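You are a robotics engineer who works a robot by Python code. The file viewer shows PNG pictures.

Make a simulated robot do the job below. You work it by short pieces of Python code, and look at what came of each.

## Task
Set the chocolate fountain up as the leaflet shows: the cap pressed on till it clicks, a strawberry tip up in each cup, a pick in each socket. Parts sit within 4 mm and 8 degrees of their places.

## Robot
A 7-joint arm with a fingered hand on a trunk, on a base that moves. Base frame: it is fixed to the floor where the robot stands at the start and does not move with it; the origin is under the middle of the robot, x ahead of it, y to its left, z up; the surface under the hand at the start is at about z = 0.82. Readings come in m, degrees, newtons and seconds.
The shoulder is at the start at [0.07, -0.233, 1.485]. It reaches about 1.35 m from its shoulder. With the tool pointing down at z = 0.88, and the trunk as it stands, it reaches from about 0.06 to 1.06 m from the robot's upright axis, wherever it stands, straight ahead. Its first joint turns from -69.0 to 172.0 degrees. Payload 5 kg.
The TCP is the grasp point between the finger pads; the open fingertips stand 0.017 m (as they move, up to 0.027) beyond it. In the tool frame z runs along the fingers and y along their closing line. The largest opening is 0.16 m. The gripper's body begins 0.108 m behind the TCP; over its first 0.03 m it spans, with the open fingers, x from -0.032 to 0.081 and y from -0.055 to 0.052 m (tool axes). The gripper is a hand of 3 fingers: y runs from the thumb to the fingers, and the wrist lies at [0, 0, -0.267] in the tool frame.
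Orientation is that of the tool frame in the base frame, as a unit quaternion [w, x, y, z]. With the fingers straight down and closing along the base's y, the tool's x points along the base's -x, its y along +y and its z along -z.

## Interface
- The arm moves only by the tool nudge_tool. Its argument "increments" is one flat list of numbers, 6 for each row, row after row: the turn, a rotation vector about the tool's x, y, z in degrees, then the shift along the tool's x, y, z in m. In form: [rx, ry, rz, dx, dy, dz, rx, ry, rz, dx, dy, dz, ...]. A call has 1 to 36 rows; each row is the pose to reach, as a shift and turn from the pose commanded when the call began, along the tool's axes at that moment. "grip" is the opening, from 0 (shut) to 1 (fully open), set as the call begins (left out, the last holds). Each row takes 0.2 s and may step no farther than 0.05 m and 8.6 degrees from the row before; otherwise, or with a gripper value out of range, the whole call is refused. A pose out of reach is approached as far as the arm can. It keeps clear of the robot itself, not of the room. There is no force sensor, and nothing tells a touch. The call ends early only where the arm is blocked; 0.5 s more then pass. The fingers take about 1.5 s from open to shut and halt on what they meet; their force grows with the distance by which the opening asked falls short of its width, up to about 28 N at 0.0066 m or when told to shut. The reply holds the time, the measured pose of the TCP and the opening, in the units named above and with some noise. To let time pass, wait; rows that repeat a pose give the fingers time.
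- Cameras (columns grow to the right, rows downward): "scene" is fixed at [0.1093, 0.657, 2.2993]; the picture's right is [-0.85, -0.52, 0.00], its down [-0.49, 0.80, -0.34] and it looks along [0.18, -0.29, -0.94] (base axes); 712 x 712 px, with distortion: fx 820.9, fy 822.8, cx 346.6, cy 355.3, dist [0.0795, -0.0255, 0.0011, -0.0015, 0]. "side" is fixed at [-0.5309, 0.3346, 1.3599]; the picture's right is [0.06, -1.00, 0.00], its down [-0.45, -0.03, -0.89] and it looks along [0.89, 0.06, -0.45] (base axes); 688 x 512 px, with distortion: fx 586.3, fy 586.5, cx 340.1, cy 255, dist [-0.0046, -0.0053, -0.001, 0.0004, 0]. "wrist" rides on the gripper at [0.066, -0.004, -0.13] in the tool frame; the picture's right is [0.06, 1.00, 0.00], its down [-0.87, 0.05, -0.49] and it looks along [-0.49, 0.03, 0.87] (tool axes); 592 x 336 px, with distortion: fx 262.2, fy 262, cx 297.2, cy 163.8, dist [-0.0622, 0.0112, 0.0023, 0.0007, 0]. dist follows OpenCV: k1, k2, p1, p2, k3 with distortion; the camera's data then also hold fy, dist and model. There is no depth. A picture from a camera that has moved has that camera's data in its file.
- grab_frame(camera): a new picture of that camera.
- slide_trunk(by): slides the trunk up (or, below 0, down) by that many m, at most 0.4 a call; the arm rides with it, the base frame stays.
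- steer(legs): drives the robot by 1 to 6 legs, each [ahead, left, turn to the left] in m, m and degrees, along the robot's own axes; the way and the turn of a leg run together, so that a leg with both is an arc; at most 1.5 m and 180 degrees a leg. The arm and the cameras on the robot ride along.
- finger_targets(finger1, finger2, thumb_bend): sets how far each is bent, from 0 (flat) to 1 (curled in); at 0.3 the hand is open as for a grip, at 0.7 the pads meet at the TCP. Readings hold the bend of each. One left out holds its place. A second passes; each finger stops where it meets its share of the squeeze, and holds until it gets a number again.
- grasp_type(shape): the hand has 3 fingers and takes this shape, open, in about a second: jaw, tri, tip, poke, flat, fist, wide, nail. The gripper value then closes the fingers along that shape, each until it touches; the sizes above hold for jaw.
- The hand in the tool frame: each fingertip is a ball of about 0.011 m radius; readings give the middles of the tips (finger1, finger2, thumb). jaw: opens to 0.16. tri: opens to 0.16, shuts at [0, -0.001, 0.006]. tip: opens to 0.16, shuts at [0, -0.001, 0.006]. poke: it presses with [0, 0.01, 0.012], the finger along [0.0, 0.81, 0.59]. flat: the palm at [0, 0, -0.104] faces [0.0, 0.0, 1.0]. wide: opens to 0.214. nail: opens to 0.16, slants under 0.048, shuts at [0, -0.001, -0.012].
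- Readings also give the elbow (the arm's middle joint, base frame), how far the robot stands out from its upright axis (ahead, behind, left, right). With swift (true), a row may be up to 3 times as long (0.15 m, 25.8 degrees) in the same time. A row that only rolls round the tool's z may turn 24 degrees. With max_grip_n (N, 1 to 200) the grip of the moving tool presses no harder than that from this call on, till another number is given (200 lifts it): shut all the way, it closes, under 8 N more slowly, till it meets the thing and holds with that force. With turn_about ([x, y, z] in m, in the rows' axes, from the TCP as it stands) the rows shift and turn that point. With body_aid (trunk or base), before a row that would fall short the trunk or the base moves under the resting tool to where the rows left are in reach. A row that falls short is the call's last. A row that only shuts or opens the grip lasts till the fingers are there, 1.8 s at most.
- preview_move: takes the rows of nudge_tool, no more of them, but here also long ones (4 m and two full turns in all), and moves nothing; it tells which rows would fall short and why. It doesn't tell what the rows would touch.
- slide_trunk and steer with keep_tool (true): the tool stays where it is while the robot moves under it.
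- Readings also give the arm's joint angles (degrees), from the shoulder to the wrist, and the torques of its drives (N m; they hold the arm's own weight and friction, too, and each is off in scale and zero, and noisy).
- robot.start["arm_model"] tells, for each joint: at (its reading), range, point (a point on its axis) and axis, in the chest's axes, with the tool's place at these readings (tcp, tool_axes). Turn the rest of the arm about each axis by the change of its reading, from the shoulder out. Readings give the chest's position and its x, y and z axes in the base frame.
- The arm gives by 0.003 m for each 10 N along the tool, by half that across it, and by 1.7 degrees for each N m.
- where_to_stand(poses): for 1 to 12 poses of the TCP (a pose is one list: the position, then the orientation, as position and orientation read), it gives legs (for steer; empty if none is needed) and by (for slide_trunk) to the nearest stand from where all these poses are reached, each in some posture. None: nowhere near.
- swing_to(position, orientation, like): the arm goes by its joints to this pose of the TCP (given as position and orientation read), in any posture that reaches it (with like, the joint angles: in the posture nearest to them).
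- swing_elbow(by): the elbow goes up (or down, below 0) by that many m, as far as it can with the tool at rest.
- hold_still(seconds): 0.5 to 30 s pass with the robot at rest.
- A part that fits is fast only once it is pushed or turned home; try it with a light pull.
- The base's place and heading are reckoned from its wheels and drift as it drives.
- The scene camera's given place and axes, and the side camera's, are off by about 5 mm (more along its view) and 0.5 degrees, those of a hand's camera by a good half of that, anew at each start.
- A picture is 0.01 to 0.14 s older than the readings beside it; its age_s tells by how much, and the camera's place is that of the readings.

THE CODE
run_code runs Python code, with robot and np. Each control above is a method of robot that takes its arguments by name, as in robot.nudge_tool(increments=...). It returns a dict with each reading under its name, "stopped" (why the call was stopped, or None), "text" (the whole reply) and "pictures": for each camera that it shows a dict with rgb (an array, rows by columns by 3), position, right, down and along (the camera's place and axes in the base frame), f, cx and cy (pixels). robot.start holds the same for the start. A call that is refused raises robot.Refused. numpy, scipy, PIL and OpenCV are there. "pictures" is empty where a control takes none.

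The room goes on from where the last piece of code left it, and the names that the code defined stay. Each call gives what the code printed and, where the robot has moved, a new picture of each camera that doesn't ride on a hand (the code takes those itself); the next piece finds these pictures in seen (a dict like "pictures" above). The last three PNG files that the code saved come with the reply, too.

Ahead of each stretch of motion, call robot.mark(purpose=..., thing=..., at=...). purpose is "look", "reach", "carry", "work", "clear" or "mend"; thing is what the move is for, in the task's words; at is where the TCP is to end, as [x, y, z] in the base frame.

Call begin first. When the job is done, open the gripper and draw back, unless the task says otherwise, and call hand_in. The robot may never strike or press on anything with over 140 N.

Request:
begin()

```text
The code runs in /workdir/runs/start0.
time: 0.0
position: [0.3905, 0.2814, 1.0634]
orientation: [-0.001, 0.0, 1.0, 0.0]
width: 0.1596
shape: jaw
bend: [0.3, 0.3, 0.3]
fingertips: [[0.0154, 0.0899, 0.0065], [-0.0146, 0.0901, 0.0073], [-0.0003, -0.092, 0.0042]]
joint angles: [97.1, -13.7, -102.7, 114.8, -74.2, 0.2, 127.8]
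joint torques: [45.22, 3.64, 17.05, 0.17, 0.43, -0.18, 0.17]
elbow: [0.6035, -0.0645, 1.5431]
trunk travel left (down, up): [-0.875, 0.065]
robot x, y, heading: [0.0005, 0.0028, 0.3]
stands out: [0.703, 0.28, 0.384, 0.317]
chest position: [0.0066, -0.0008, 1.4838]
chest axes: [[1.0, 0.0, -0.0041], [0.0, 1.0, 0.0002], [0.0041, -0.0002, 1.0]]
at 0 s; pictures: scene, side
```

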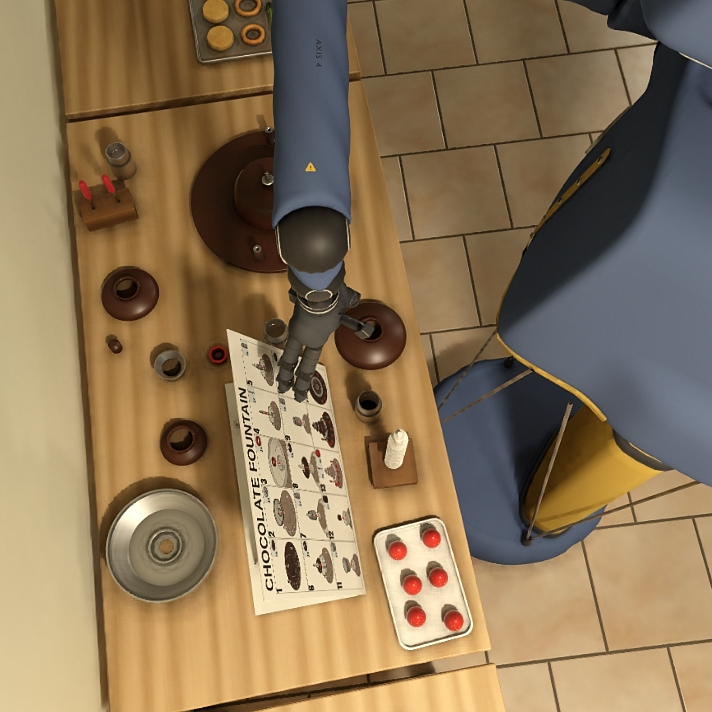

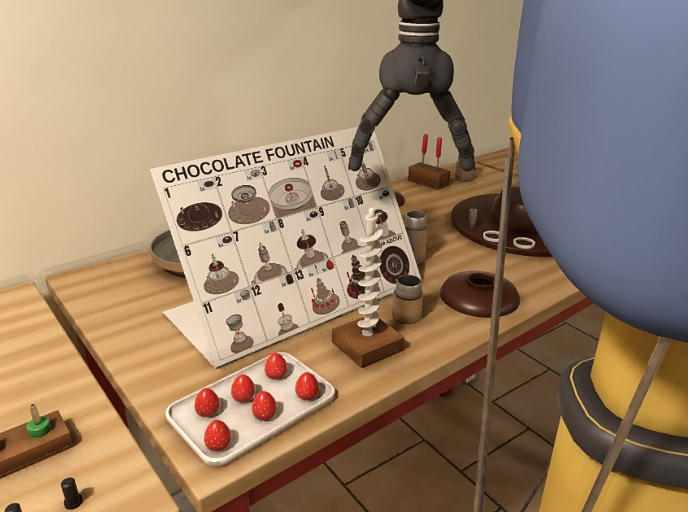

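```python
import cv2, json
from PIL import Image
print({k:(v if k!='pictures' else list(v.keys())) for k,v in robot.start.items()})
for c in ['scene','side','wrist']:
    r=robot.grab_frame(camera=c)
    p=r['pictures'][c]
    print(c,{k:v for k,v in p.items() if k!='rgb'})
    globals()['P0_'+c]=p
def crop(p,box,s,name):
    im=Image.fromarray(p['rgb'] if isinstance(p,dict) else p).crop(box)
    im=im.resize((int(im.width*s),int(im.height*s)),Image.LANCZOS); im.save(name)
crop(P0_side,(140,120,430,380),4.5,'a.png')
crop(P0_wrist,(0,0,592,336),2.5,'b.png')
im=Image.fromarray(P0_scene['rgb']).crop((210,320,380,630)).rotate(-90,expand=True); im.resize((im.width*5,im.height*5),Image.LANCZOS).save('c.png')
```

```text
{'stopped': None, 'text': 'time: 0.0\nposition: [0.3905, 0.2814, 1.0634]\norientation: [-0.001, 0.0, 1.0, 0.0]\nwidth: 0.1596\nshape: jaw\nbend: [0.3, 0.3, 0.3]\nfingertips: [[0.0154, 0.0899, 0.0065], [-0.0146, 0.0901, 0.0073], [-0.0003, -0.092, 0.0042]]\njoint angles: [97.1, -13.7, -102.7, 114.8, -74.2, 0.2, 127.8]\njoint torques: [45.22, 3.64, 17.05, 0.17, 0.43, -0.18, 0.17]\nelbow: [0.6035, -0.0645, 1.5431]\ntrunk travel left (down, up): [-0.875, 0.065]\nrobot x, y, heading: [0.0005, 0.0028, 0.3]\nstands out: [0.703, 0.28, 0.384, 0.317]\nchest position: [0.0066, -0.0008, 1.4838]\nchest axes: [[1.0, 0.0, -0.0041], [0.0, 1.0, 0.0002], [0.0041, -0.0002, 1.0]]', 'time': 0.0, 'position': [0.3905, 0.2814, 1.0634], 'orientation': [-0.001, 0.0, 1.0, 0.0], 'width': 0.1596, 'shape': 'jaw', 'bend': [0.3, 0.3, 0.3], 'fingertips': [[0.0154, 0.0899, 0.0065], [-0.0146, 0.0901, 0.0073], [-0.0003, -0.092, 0.0042]], 'joint angles': [97.1, -13.7, -102.7, 114.8, -74.2, 0.2, 127.8], 'joint torques': [45.22, 3.64, 17.05, 0.17, 0.43, -0.18, 0.17], 'elbow': [0.6035, -0.0645, 1.5431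], 'trunk travel left (down, up)': [-0.875, 0.065], 'robot x, y, heading': [0.0005, 0.0028, 0.3], 'stands out': [0.703, 0.28, 0.384, 0.317], 'chest position': [0.0066, -0.0008, 1.4838], 'chest axes': [[1.0, 0.0, -0.0041], [0.0, 1.0, 0.0002], [0.0041, -0.0002, 1.0]], 'pictures': ['scene', 'wrist', 'side'], 'arm_model': {'at': [97.09, -13.69, -102.74, 114.83, -74.15, 0.17, 127.79], 'range': [[-66.0, 170.0], [-23.0, 147.0], [-147.0, 147.0], [2.0, 144.0], [-84.0, 84.0], [-115.0, 115.0], [-172.0, 172.0]], 'point': [[0.064, -0.145, 0.0008], [0.064, -0.233, 0.0008], [0.2263, -0.1931, 0.0217], [0.5976, -0.0643, 0.061], [0.3784, 0.2814, -0.0563], [0.3793, 0.2816, -0.1505], [0.3797, 0.2816, -0.2055]], 'axis': [[0.0, -1.0, 0.0002], [0.1274, -0.0002, -0.9918], [0.9637, 0.2367, 0.1238], [-0.1761, 0.2144, 0.9608], [0.7903, 0.6127, 0.0081], [-0.6127, 0.7903, -0.0044], [0.0068, -0.0003, -1.0]], 'slides': [False, False, False, False, False, False, False], 'tcp': [0.3811, 0.2815, -0.4172], 'tool_axes': [[-1.0, 0.0, -0.0068], [0.0, 1.0, -0.0003], [0.0068, -0.0003, -1.0]]}}
scene {'position': array([0.1093, 0.657 , 2.2993]), 'right': array([-0.8516, -0.5241,  0.    ]), 'down': array([-0.492 ,  0.7994, -0.3448]), 'along': array([ 0.1807, -0.2936, -0.9387]), 'f': 820.9, 'cx': 346.6, 'cy': 355.3, 'fy': 822.8, 'dist': array([ 0.0795, -0.0255,  0.0011, -0.0015,  0.    ]), 'model': 'radial', 'age_s': 0.022}
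side {'position': array([-0.5309,  0.3346,  1.3599]), 'right': array([ 0.0638, -0.998 ,  0.    ]), 'down': array([-0.4483, -0.0287, -0.8934]), 'along': array([ 0.8916,  0.057 , -0.4492]), 'f': 586.3, 'cx': 340.1, 'cy': 255.0, 'fy': 586.5, 'dist': array([-0.0046, -0.0053, -0.001 ,  0.0004,  0.    ]), 'model': 'radial', 'age_s': 0.04}
wrist {'position': array([0.3234, 0.2771, 1.1927]), 'right': array([-0.0626,  0.9981, -0.001 ]), 'down': array([0.8703, 0.0551, 0.4895]), 'along': array([ 0.4886,  0.0298, -0.872 ]), 'f': 262.2, 'cx': 297.2, 'cy': 163.8, 'fy': 262.0, 'dist': array([-0.0622,  0.0112,  0.0023,  0.0007,  0.    ]), 'model': 'radial', 'age_s': 0.031}
at 0 s; pictures: a.png, b.png, c.png
```

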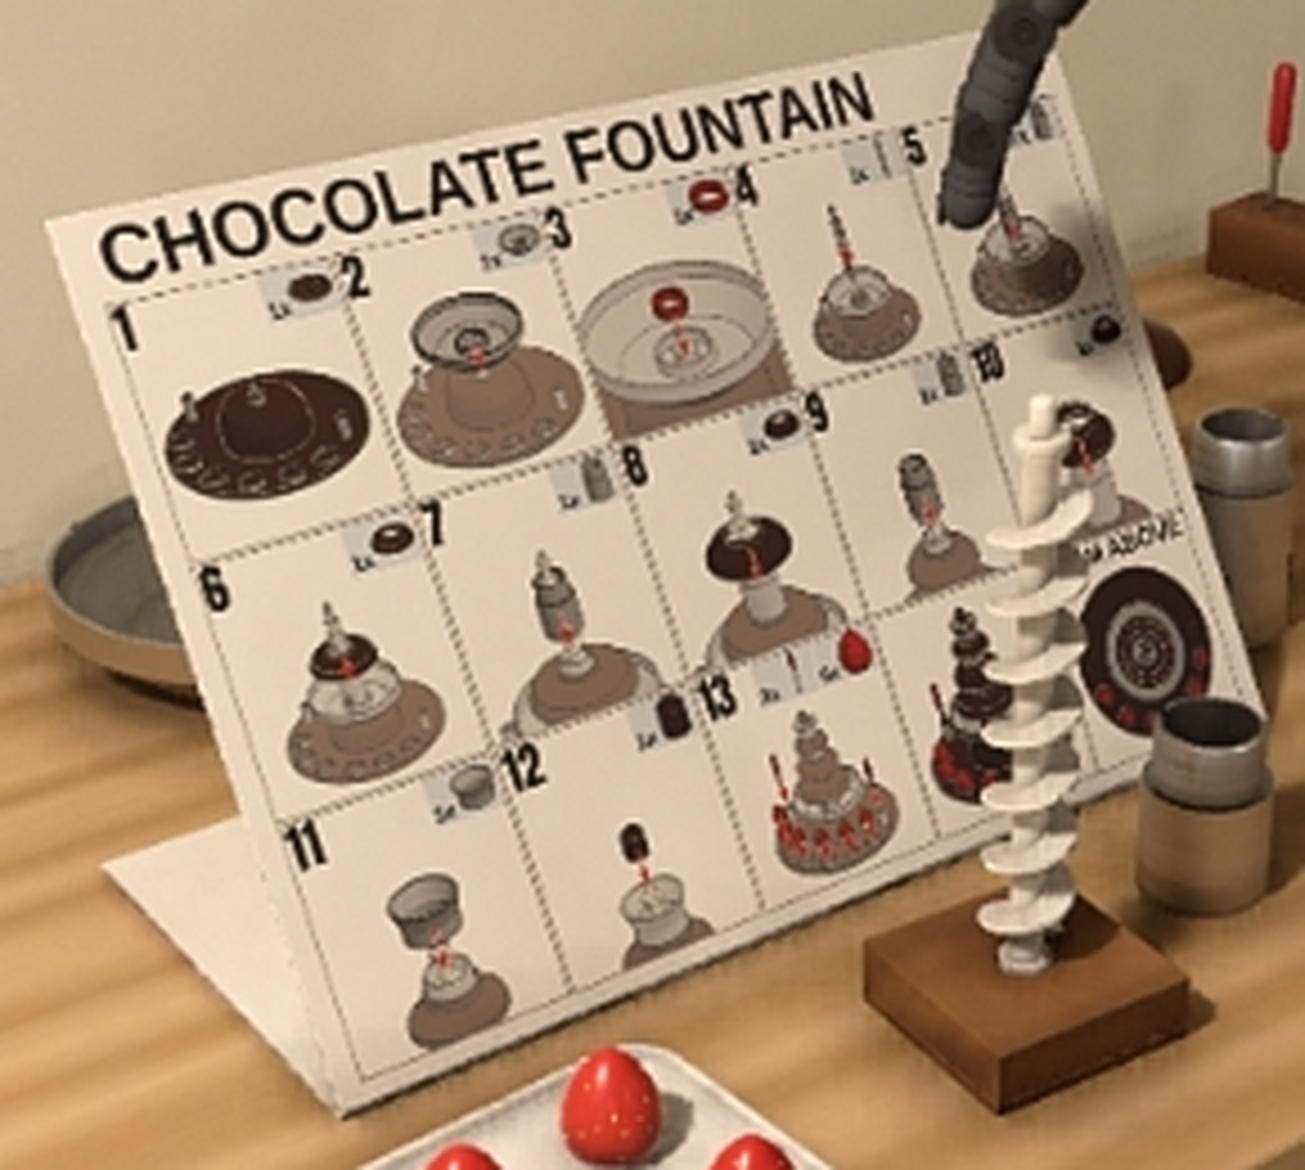

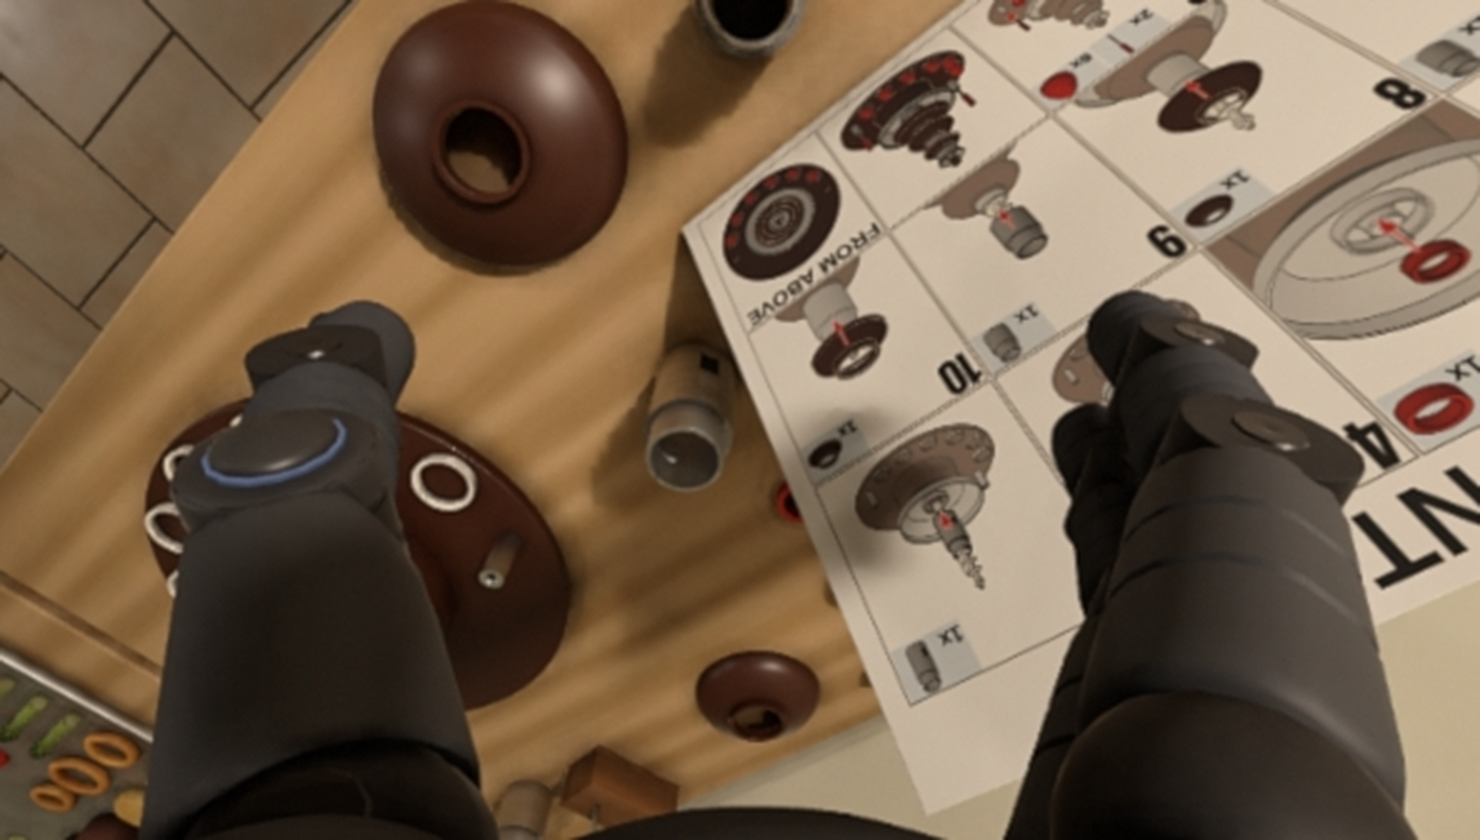

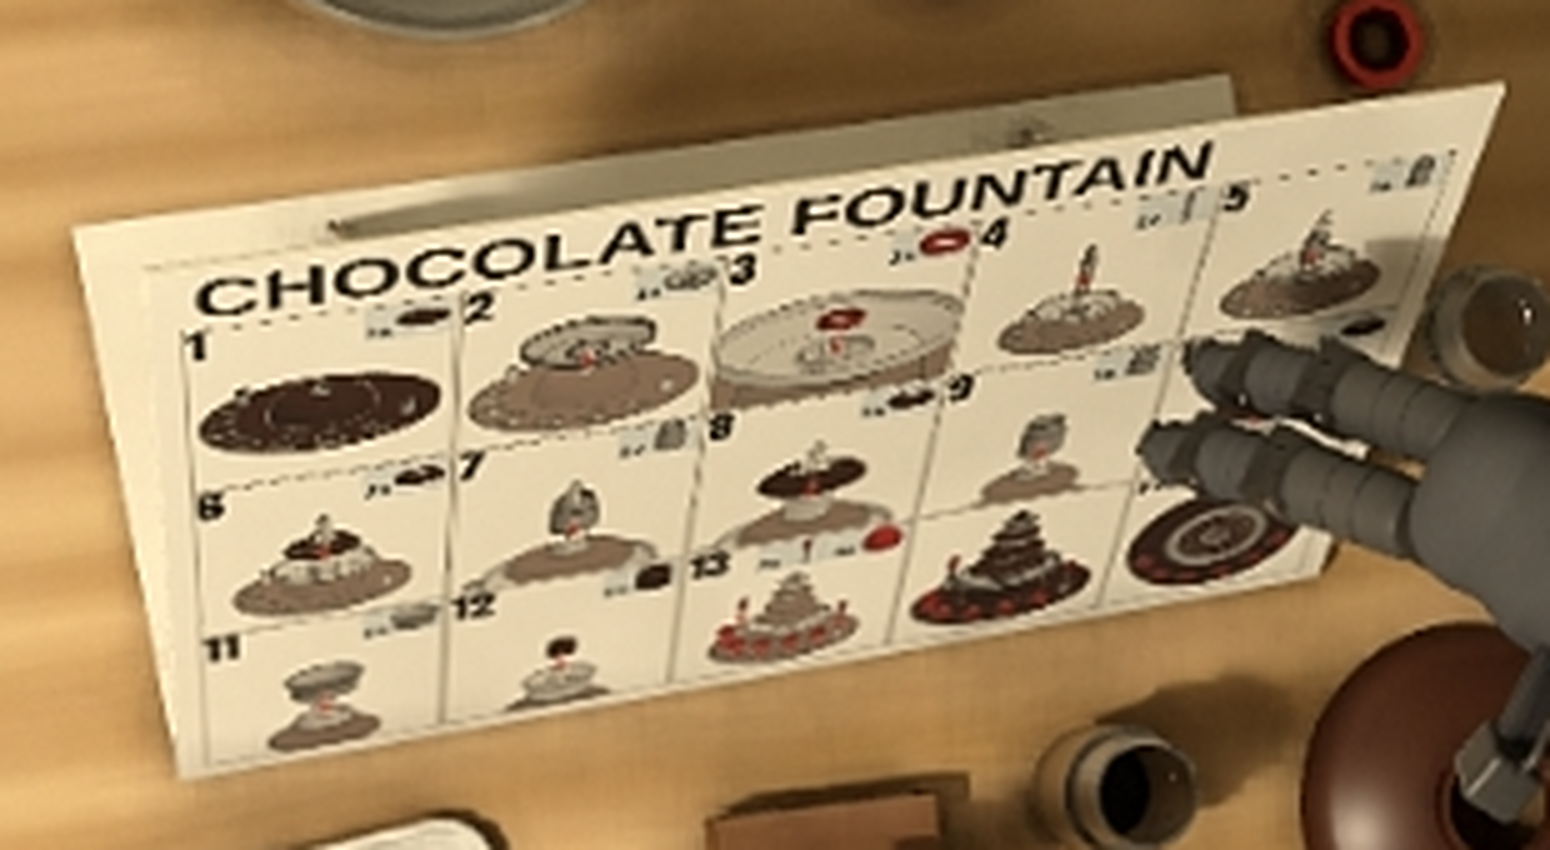

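```python
def grab(c,n=6):
    acc=None
    for i in range(n):
        p=robot.grab_frame(camera=c)['pictures'][c]
        acc=p['rgb'].astype(float) if acc is None else acc+p['rgb']
    p=dict(p); p['rgb']=np.clip(acc/n+.5,0,255).astype(np.uint8); return p
S0=grab('scene',10); D0=grab('side',10); W0=grab('wrist',10)
crop(S0,(60,100,300,400),5,'a.png')
crop(S0,(80,330,260,620),5,'b.png')
crop(S0,(300,280,500,670),4,'c.png')
```

```text
at 0 s; pictures: a.png, b.png, c.png
```

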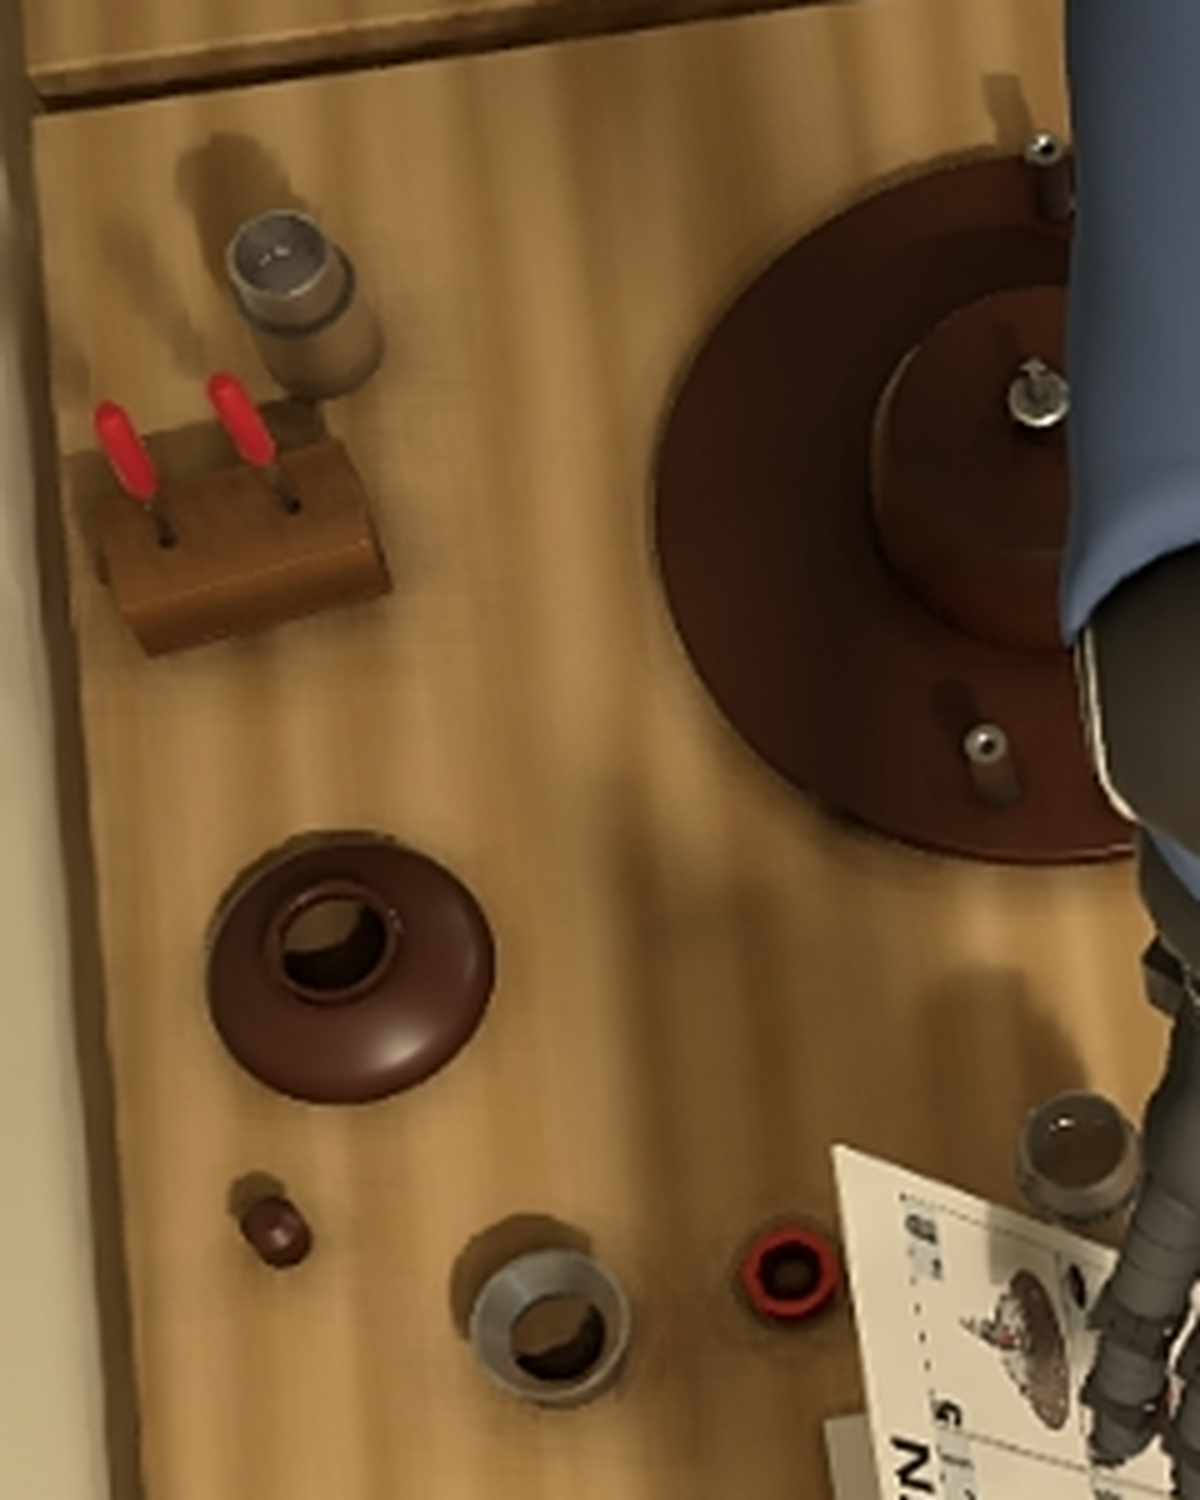

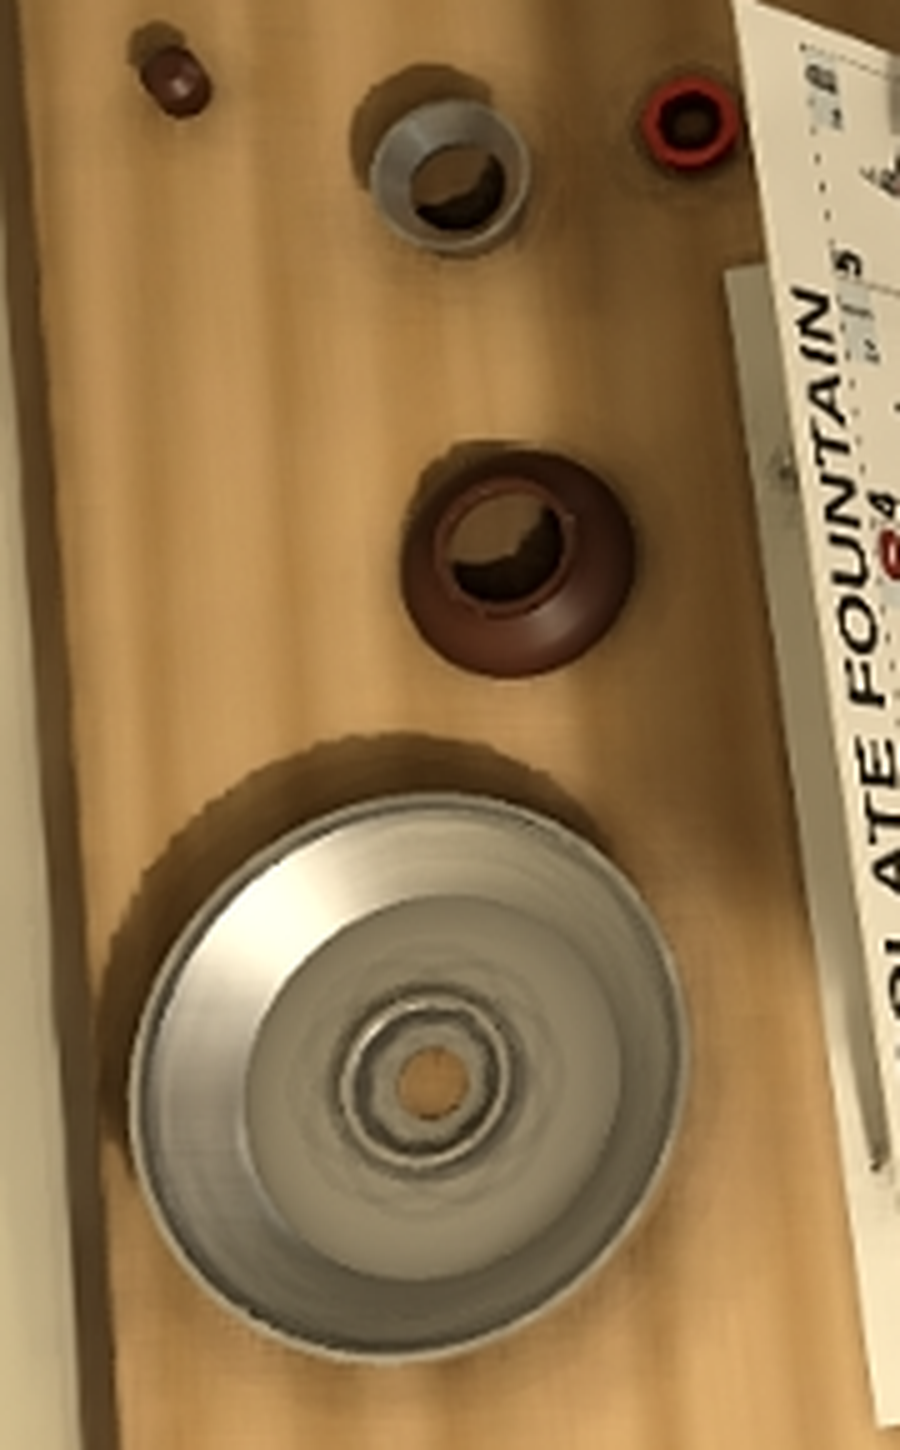

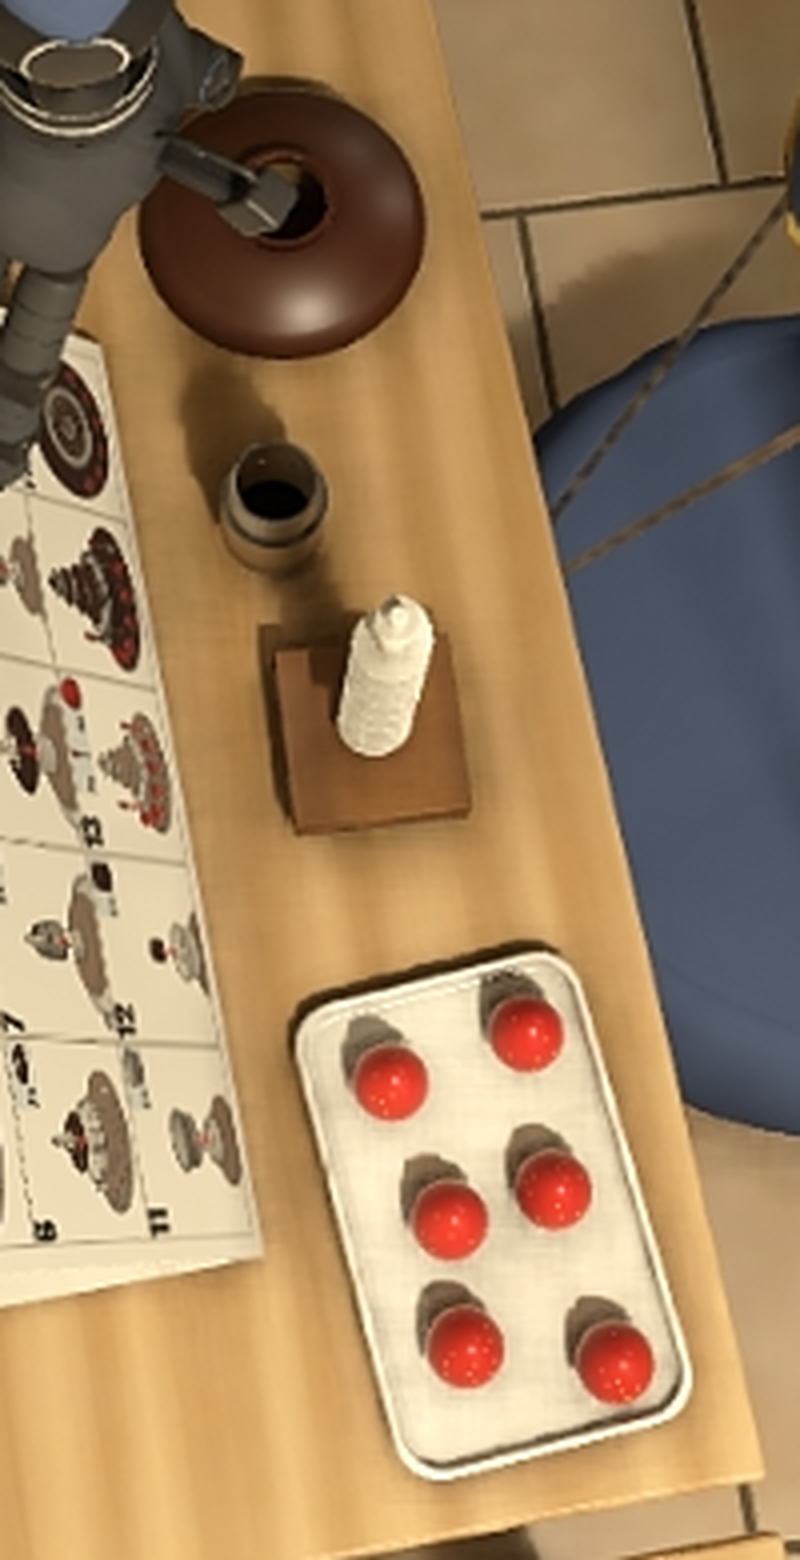

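```python
crop(D0,(320,110,570,380),5,'a.png')
im=Image.fromarray(W0['rgb']).crop((260,0,592,336)).rotate(180); im.resize((im.width*4,im.height*4),Image.LANCZOS).save('b.png')
crop(D0,(150,330,350,480),6,'c.png')
```

```text
at 0 s; pictures: a.png, b.png, c.png
```

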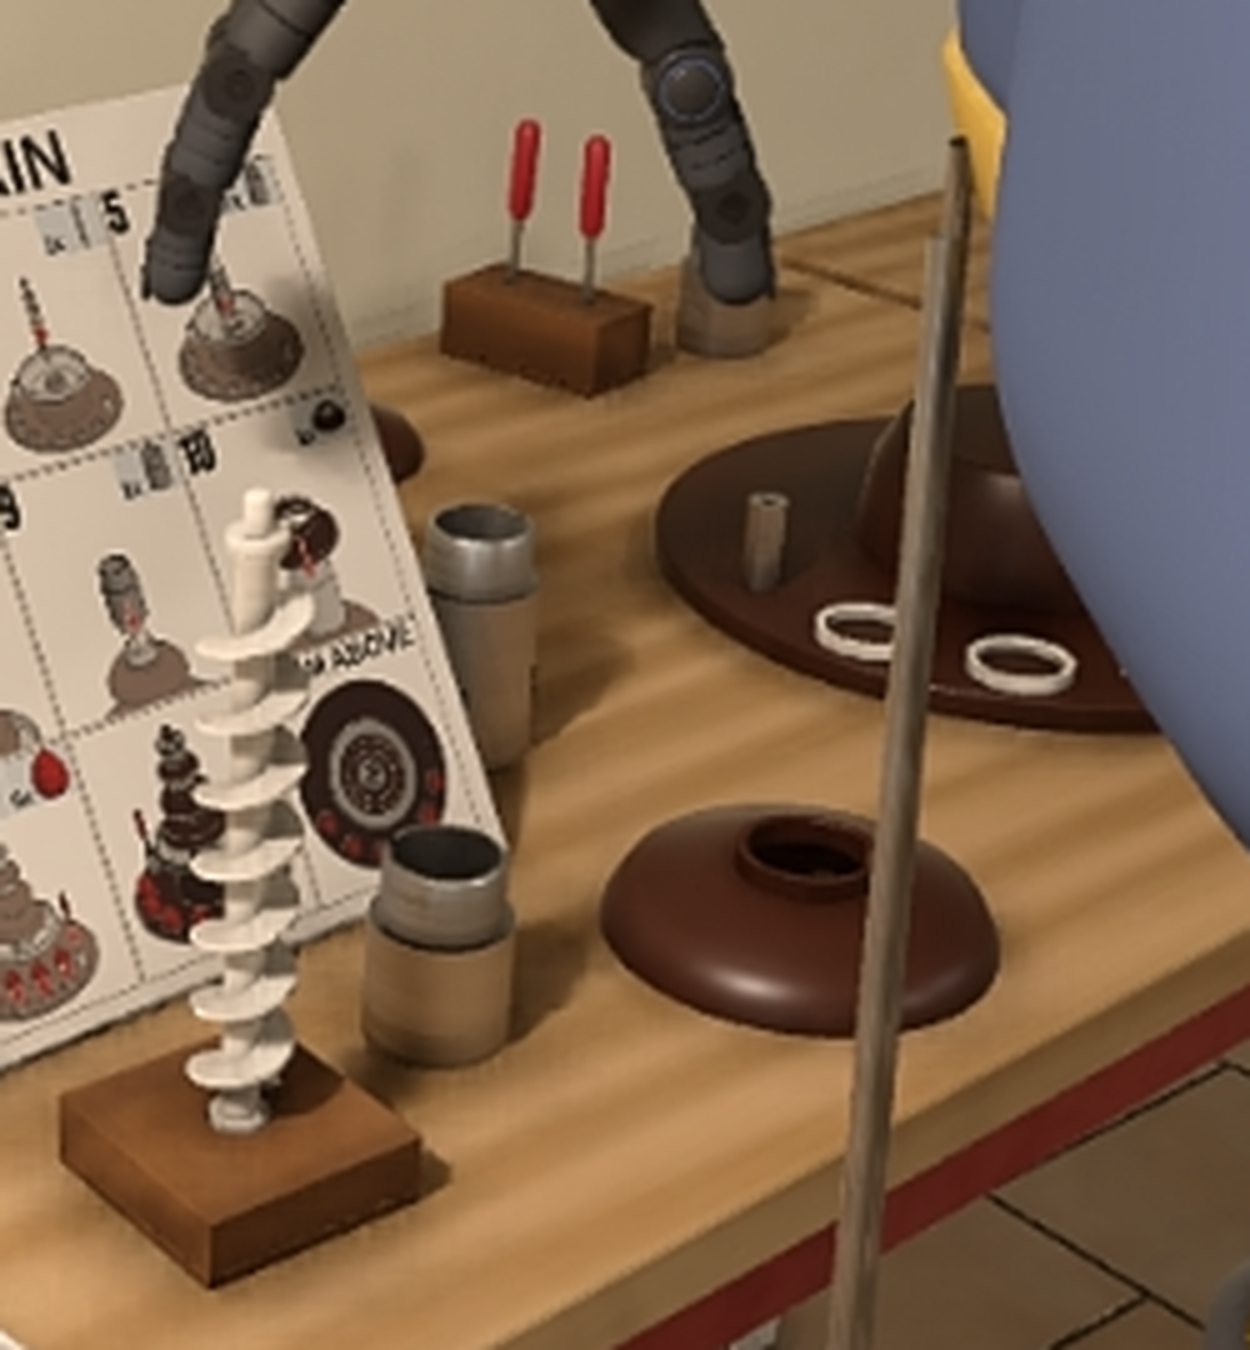

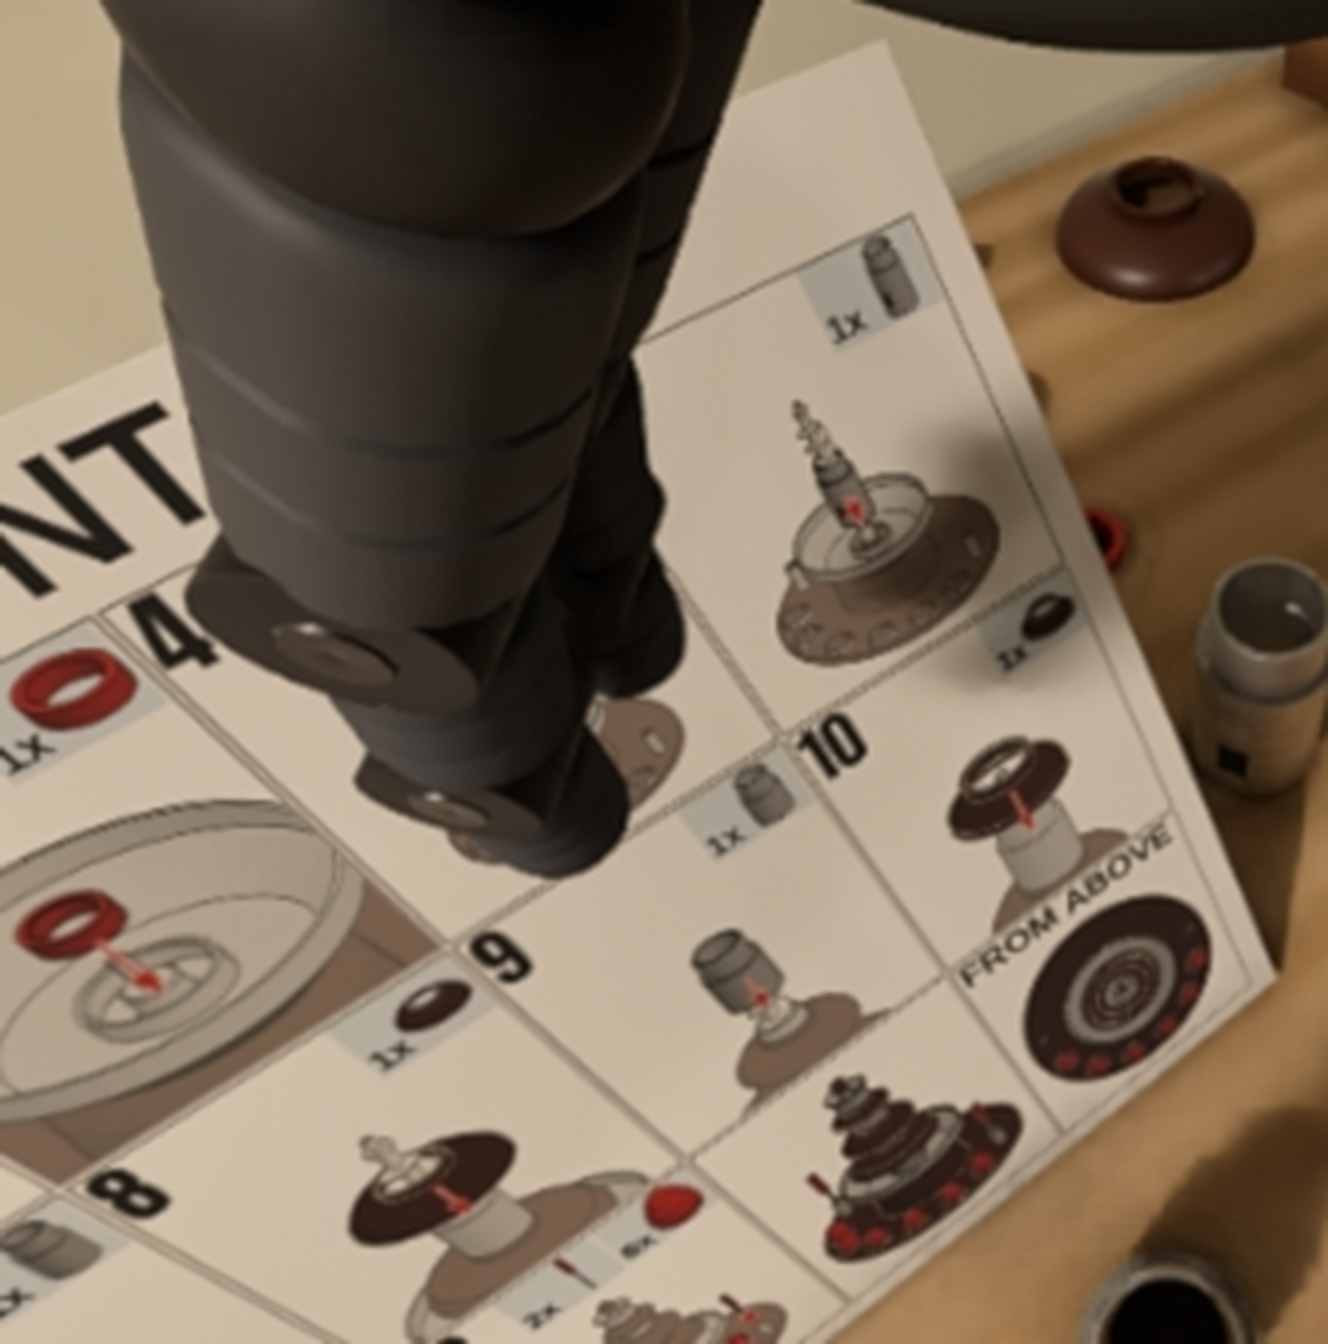

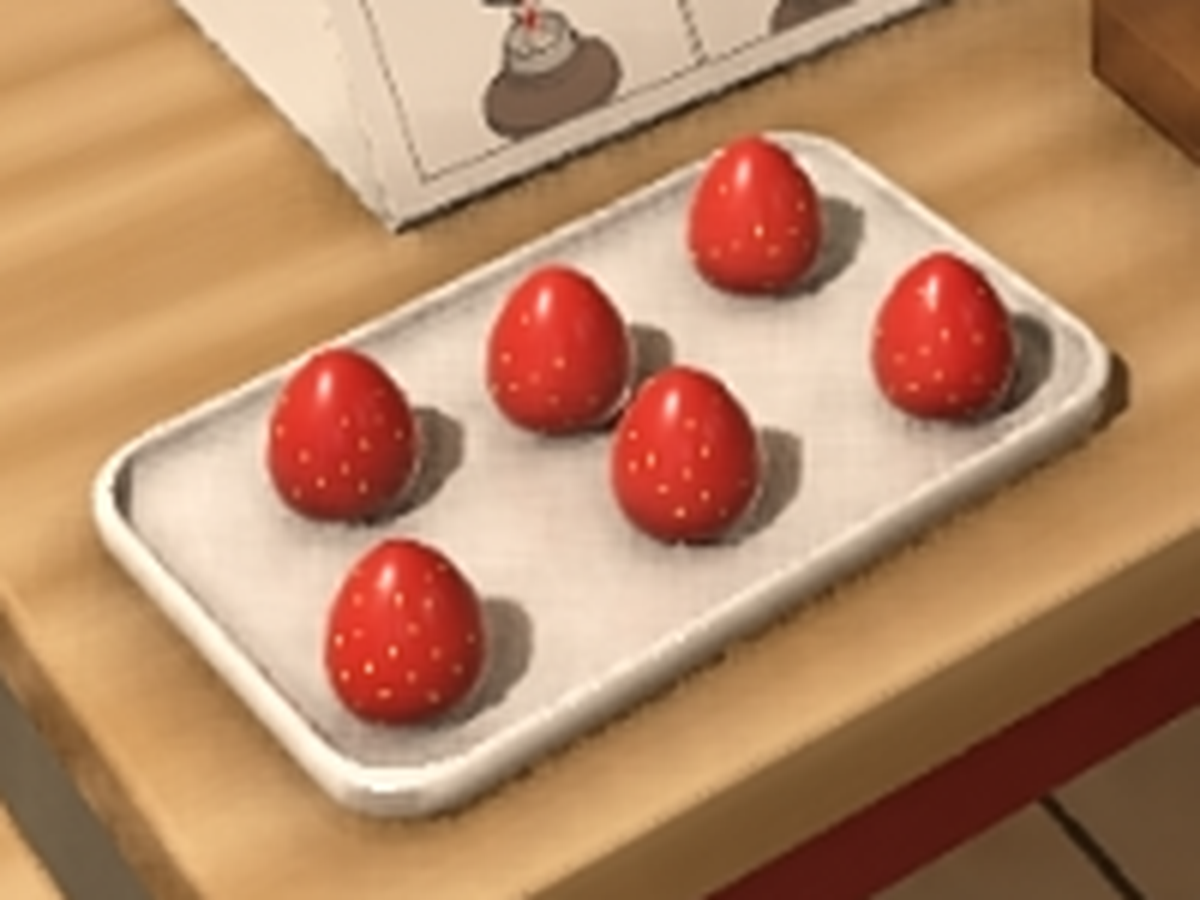

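```python
from scipy.spatial.transform import Rotation as Rot, Slerp
from scipy.optimize import least_squares
np.set_printoptions(precision=4,suppress=True,linewidth=150)
def Kof(p): return np.array([[p['f'],0,p['cx']],[0,p['fy'],p['cy']],[0,0,1.]])
def Rof(p): 
    R=np.array([p['right'],p['down'],p['along']],float); U,_,V=np.linalg.svd(R); return U@V
def ray(p,uv):
    n=cv2.undistortPointsIter(np.array(uv,float).reshape(-1,1,2),Kof(p),np.array(p['dist'],float),None,None,(3,50,1e-9)).reshape(-1,2)
    d=np.c_[n,np.ones(len(n))]@Rof(p); d/=np.linalg.norm(d,axis=1)[:,None]
    return d[0] if np.ndim(uv)==1 else d
def onz(p,uv,z):
    d=ray(p,uv); o=np.array(p['position'])
    return o+d*((z-o[2])/d[...,2])[...,None] if d.ndim>1 else o+d*(z-o[2])/d[2]
def proj(p,X):
    X=np.array(X,float); c=(X.reshape(-1,3)-p['position'])@Rof(p).T
    x=c[:,0]/c[:,2]; y=c[:,1]/c[:,2]; k1,k2,p1,p2,k3=p['dist']; r2=x*x+y*y; f=1+k1*r2+k2*r2**2+k3*r2**3
    u=p['f']*(x*f+2*p1*x*y+p2*(r2+2*x*x))+p['cx']; v=p['fy']*(y*f+p1*(r2+2*y*y)+2*p2*x*y)+p['cy']
    o=np.c_[u,v]; return o[0] if X.ndim==1 else o
def tri(obs):
    A=np.zeros((3,3)); b=np.zeros(3); L=[]
    for p,uv in obs:
        d=ray(p,uv); M=np.eye(3)-np.outer(d,d); A+=M; b+=M@p['position']; L.append((M,p['position']))
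    X=np.linalg.solve(A,b); return X,[round(float(np.linalg.norm(M@(X-o))),4) for M,o in L]
def cp(box,s,xy): return np.array([box[0]+xy[0]/s-.5,box[1]+xy[1]/s-.5])
A=lambda x,y:cp((60,100),5,(x,y)); B=lambda x,y:cp((80,330),5,(x,y)); C=lambda x,y:cp((300,280),4,(x,y))
E=lambda x,y:cp((320,110),5,(x,y)); F=lambda x,y:cp((150,330),6,(x,y)); Wb=lambda x,y:cp((0,0),2.5,(x,y))
print('socket near',tri([(S0,A(986,744)),(D0,E(768,499)),(W0,Wb(491,578))]))
print('pick1 top',tri([(S0,A(108,408)),(D0,E(527,125))]))
print('pick2 top',tri([(S0,A(224,380)),(D0,E(597,141))]))
print('pick1 hole',tri([(S0,A(167,541)),(D0,E(512,279))]))
print('pick2 hole',tri([(S0,A(293,506)),(D0,E(586,301))]))
print('long sleeve top',tri([(S0,A(1078,1140)),(D0,E(480,522)),(W0,Wb(685,460))]))
print('short sleeve top',tri([(S0,C(274,481)),(D0,E(445,851))]))
print('auger top',tri([(S0,C(398,603)),(D0,E(257,494))]))
print('auger block corner bottom',tri([(S0,C(468,815)),(D0,E(211,1285))]))
print('auger block corner top',tri([(S0,C(471,806)),(D0,E(211,1222))]))
print('leaflet corner TL',tri([(S0,np.array([256.5,614])),(D0,np.array([150.3,168.3]))]))
print('leaflet corner TR',tri([(S0,A(836,1145)),(W0,Wb(928,815))]))
print('leaflet corner BL',tri([(S0,C(262,1258)),(D0,F(398,230))]))
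print('leaflet corner BR',tri([(S0,C(103,343)),(W0,Wb(683,230))]))
print('big tier top',tri([(D0,E(810,846)),(W0,Wb(481,155))]))
print('mid tier top',tri([(S0,A(333,938)),(W0,Wb(755,722))]))
for n,uv,z in [('spindle',A(1038,398),.90),('bowl',B(432,1083),.825),('ring',A(790,1272),.83),('crown',A(550,1325),.85),('cap',A(275,1228),.835),('small tier',B(503,548),.85),('mid sleeve',A(280,255),.89),('far socket',A(1045,148),.868)]:
    print(n,onz(S0,uv,z))
for uv in [(66,121),(361,81),(489,650),(108,711)]: print(onz(S0,np.array(uv,float),.82))
```

```text
socket near (array([0.6398, 0.1255, 0.8838]), [0.0072, 0.0036, 0.0092])
pick1 top (array([0.9674, 0.2078, 0.9603]), [0.0042, 0.0042])
pick2 top (array([0.9389, 0.1749, 0.9602]), [0.0037, 0.0037])
pick1 hole (array([0.9653, 0.2127, 0.8778]), [0.0019, 0.0019])
pick2 hole (array([0.9335, 0.1755, 0.8774]), [0.003, 0.003])
long sleeve top (array([0.5061, 0.2559, 0.9288]), [0.0065, 0.0016, 0.0059])
short sleeve top (array([0.3017, 0.2743, 0.9004]), [0.0031, 0.0031])
auger top (array([0.2131, 0.3361, 1.0589]), [0.0042, 0.0042])
auger block corner bottom (array([0.156 , 0.3441, 0.8351]), [0.0032, 0.0032])
auger block corner top (array([0.1562, 0.3446, 0.8572]), [0.003, 0.003])
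leaflet corner TL (array([0.2506, 0.6638, 1.0941]), [0.0079, 0.0079])
leaflet corner TR (array([0.5269, 0.3424, 1.0834]), [0.0049, 0.0049])
leaflet corner BL (array([0.1364, 0.5537, 0.8371]), [0.0027, 0.0027])
leaflet corner BR (array([0.4022, 0.2525, 0.8866]), [0.0021, 0.0021])
big tier top (array([0.3748, 0.1495, 0.8641]), [0.0035, 0.0035])
mid tier top (array([0.8225, 0.3118, 0.8452]), [0.006, 0.006])
spindle [ 0.7041 -0.0121  0.9   ]
bowl [0.4763 0.6633 0.825 ]
ring [0.6029 0.3237 0.83  ]
crown [0.66   0.3922 0.85  ]
cap [0.7766 0.4119 0.835 ]
small tier [0.5599 0.4979 0.85  ]
mid sleeve [0.999  0.0879 0.89  ]
far socket [ 0.7798 -0.1271  0.868 ]
[1.1733 0.0565 0.82  ]
[ 0.6988 -0.3609  0.82  ]
[-0.0853  0.5164  0.82  ]
[0.4021 0.9213 0.82  ]
at 0 s; pictures: none, as the robot has not moved
```

```python
r=robot.grab_frame(camera='wrist'); print(r['text']); print(r.keys())
for i in range(5):
    r=robot.grab_frame(camera='wrist'); p=r['pictures']['wrist']
    print(r.get('position'),r.get('orientation'),p['position'],p['along'],p['right'],p['age_s'])
import time
print([m for m in dir(robot) if not m.startswith('_')])
```

```text
taken
dict_keys(['stopped', 'text', 'taken', 'pictures'])
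None None [0.3234 0.2771 1.1927] [ 0.4886  0.0298 -0.872 ] [-0.0626  0.9981 -0.001 ] 0.031
None None [0.3234 0.2771 1.1927] [ 0.4886  0.0298 -0.872 ] [-0.0626  0.9981 -0.001 ] 0.031
None None [0.3234 0.2771 1.1927] [ 0.4886  0.0298 -0.872 ] [-0.0626  0.9981 -0.001 ] 0.031
None None [0.3234 0.2771 1.1927] [ 0.4886  0.0298 -0.872 ] [-0.0626  0.9981 -0.001 ] 0.031
None None [0.3234 0.2771 1.1927] [ 0.4886  0.0298 -0.872 ] [-0.0626  0.9981 -0.001 ] 0.031
['Refused', 'start']
at 0 s; pictures: none, as the robot has not moved
```

```python
from scipy.ndimage import map_coordinates, gaussian_filter
def grab(c): return robot.grab_frame(camera=c)['pictures'][c]
def circ(c,r,n=72,a0=0,a1=360,ax=None):
    t=np.radians(np.linspace(a0,a1,n,endpoint=(a1-a0)<360))
    P=np.c_[np.cos(t),np.sin(t),0*t]*r
    if ax is not None:
        ax=np.array(ax,float)/np.linalg.norm(ax); v=np.cross([0,0,1],ax); s=np.linalg.norm(v)
        if s>1e-9: P=Rot.from_rotvec(v/s*np.arctan2(s,ax[2])).apply(P)
    return np.array(c)+P
def show(p,box,s,name,curves=(),pts=(),px=(),gamma=1.0,grid=0):
    box=[int(round(b)) for b in box]
    rgb=p['rgb']
    if gamma!=1: rgb=(255*(rgb/255.)**gamma).astype(np.uint8)
    im=Image.fromarray(rgb).crop(box); im=np.array(im.resize((int(im.width*s),int(im.height*s)),Image.BICUBIC))
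    f=lambda uv:(np.array(uv)+.5-box[:2])*s-.5
    cols=[(0,255,0),(0,255,255),(255,0,255),(255,255,0),(80,160,255),(255,255,255)]
    for i,cv in enumerate(curves):
        for q in f(proj(p,cv)): cv2.circle(im,(int(round(q[0])),int(round(q[1]))),1,cols[i%6],-1)
    for q in pts:
        q=f(proj(p,q)); cv2.drawMarker(im,(int(round(q[0])),int(round(q[1]))),(0,255,0),cv2.MARKER_CROSS,12,1)
    for q in px:
        q=f(q); cv2.circle(im,(int(round(q[0])),int(round(q[1]))),1,(0,0,255),-1)
    if grid:
        for u in range((box[0]//grid+1)*grid,box[2],grid):
            x=int(f((u,0))[0]); cv2.line(im,(x,0),(x,8),(255,255,255),1); cv2.putText(im,str(u),(x-12,20),0,.4,(255,255,255),1)
        for v in range((box[1]//grid+1)*grid,box[3],grid):
            y=int(f((0,v))[1]); cv2.line(im,(0,y),(8,y),(255,255,255),1); cv2.putText(im,str(v),(10,y+4),0,.4,(255,255,255),1)
    if name: Image.fromarray(im).save(name)
    return im
def fitcirc_px(p,uvs,z):
    P=onz(p,np.array(uvs,float),z)[:,:2]
    s=least_squares(lambda q:np.linalg.norm(P-q[:2],axis=1)-q[2],[*P.mean(0),0.03],loss='soft_l1',f_scale=.0005)
    return s.x,np.std(s.fun)
rim=[B(130,1110),B(690,1050),B(440,793),B(400,1362),B(220,895),B(622,880),B(600,1275),B(205,1280)]
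for z in (.86,.87,.88): print(z,fitcirc_px(S0,rim,z))
col=[B(342,1085),B(510,1075),B(428,995),B(424,1167)]
for z in (.84,.85): print('collar',z,fitcirc_px(S0,col,z))
hole=[B(399,1085),B(468,1082),B(434,1047),B(432,1119)]
print('hole',fitcirc_px(S0,hole,.832))
flo=[B(246,1100),B(622,1075),B(440,895),B(425,1280)]
print('floor',fitcirc_px(S0,flo,.832))
print('ring',fitcirc_px(S0,[A(743,1272),A(838,1272),A(790,1226),A(790,1318)],.84),fitcirc_px(S0,[A(760,1272),A(822,1272),A(790,1243),A(790,1300)],.84))
print('crown',fitcirc_px(S0,[A(470,1325),A(631,1325),A(550,1249),A(550,1404)],.865))
print('smalltier',fitcirc_px(S0,[B(401,570),B(636,560),B(520,450),B(518,679)],.83),fitcirc_px(S0,[B(433,550),B(574,545),B(505,481),B(502,616)],.86))
print('midtier',fitcirc_px(S0,[A(207,975),A(496,965),A(345,1104)],.83),fitcirc_px(S0,[A(266,940),A(403,935),A(335,878),A(333,1000)],.86))
print('bigtier',fitcirc_px(S0,[C(139,225),C(427,222),C(283,358),C(283,91)],.83))
print('base',fitcirc_px(S0,[A(655,510),A(1040,862),A(1040,153),A(760,762),A(770,265)],.84))
show(D0,(135,205,235,295),10,'a.png',grid=10)
show(S0,(235,150,300,215),14,'b.png',grid=10,gamma=.6)
show(S0,(135,515,200,575),14,'c.png',grid=10)
```

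```text
0.86 (array([0.4751, 0.6634, 0.0939]), np.float64(0.0010564857112415995))
0.87 (array([0.4726, 0.6634, 0.0933]), np.float64(0.0010491270352025596))
0.88 (array([0.47  , 0.6633, 0.0926]), np.float64(0.0010417683438182484))
collar 0.84 (array([0.4748, 0.6635, 0.0289]), np.float64(0.00011471512879381404))
collar 0.85 (array([0.4723, 0.6635, 0.0287]), np.float64(0.00011392903144987053))
hole (array([0.4741, 0.6629, 0.012 ]), np.float64(0.00015441614988918407))
floor (array([0.4735, 0.663 , 0.0649]), np.float64(0.0002168405651952281))
ring (array([0.5994, 0.3258, 0.0182]), np.float64(0.00032568272276381445)) (array([0.5993, 0.3256, 0.0116]), np.float64(9.156991287010402e-05))
crown (array([0.6539, 0.3951, 0.0299]), np.float64(0.0004429991200632287))
smalltier (array([0.5579, 0.4974, 0.0427]), np.float64(0.00013394645163624725)) (array([0.5566, 0.4989, 0.0249]), np.float64(0.00013304104351902042))
midtier (array([0.8182, 0.3103, 0.0555]), np.float64(1.0127965577548781e-12)) (array([0.8177, 0.3095, 0.0257]), np.float64(9.432655423925382e-05))
bigtier (array([0.375 , 0.1384, 0.0691]), np.float64(0.0002062006189909189))
base (array([ 0.6968, -0.0071,  0.1637]), np.float64(0.0010586379485742555))
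at 0 s; pictures: a.png, b.png, c.png
```

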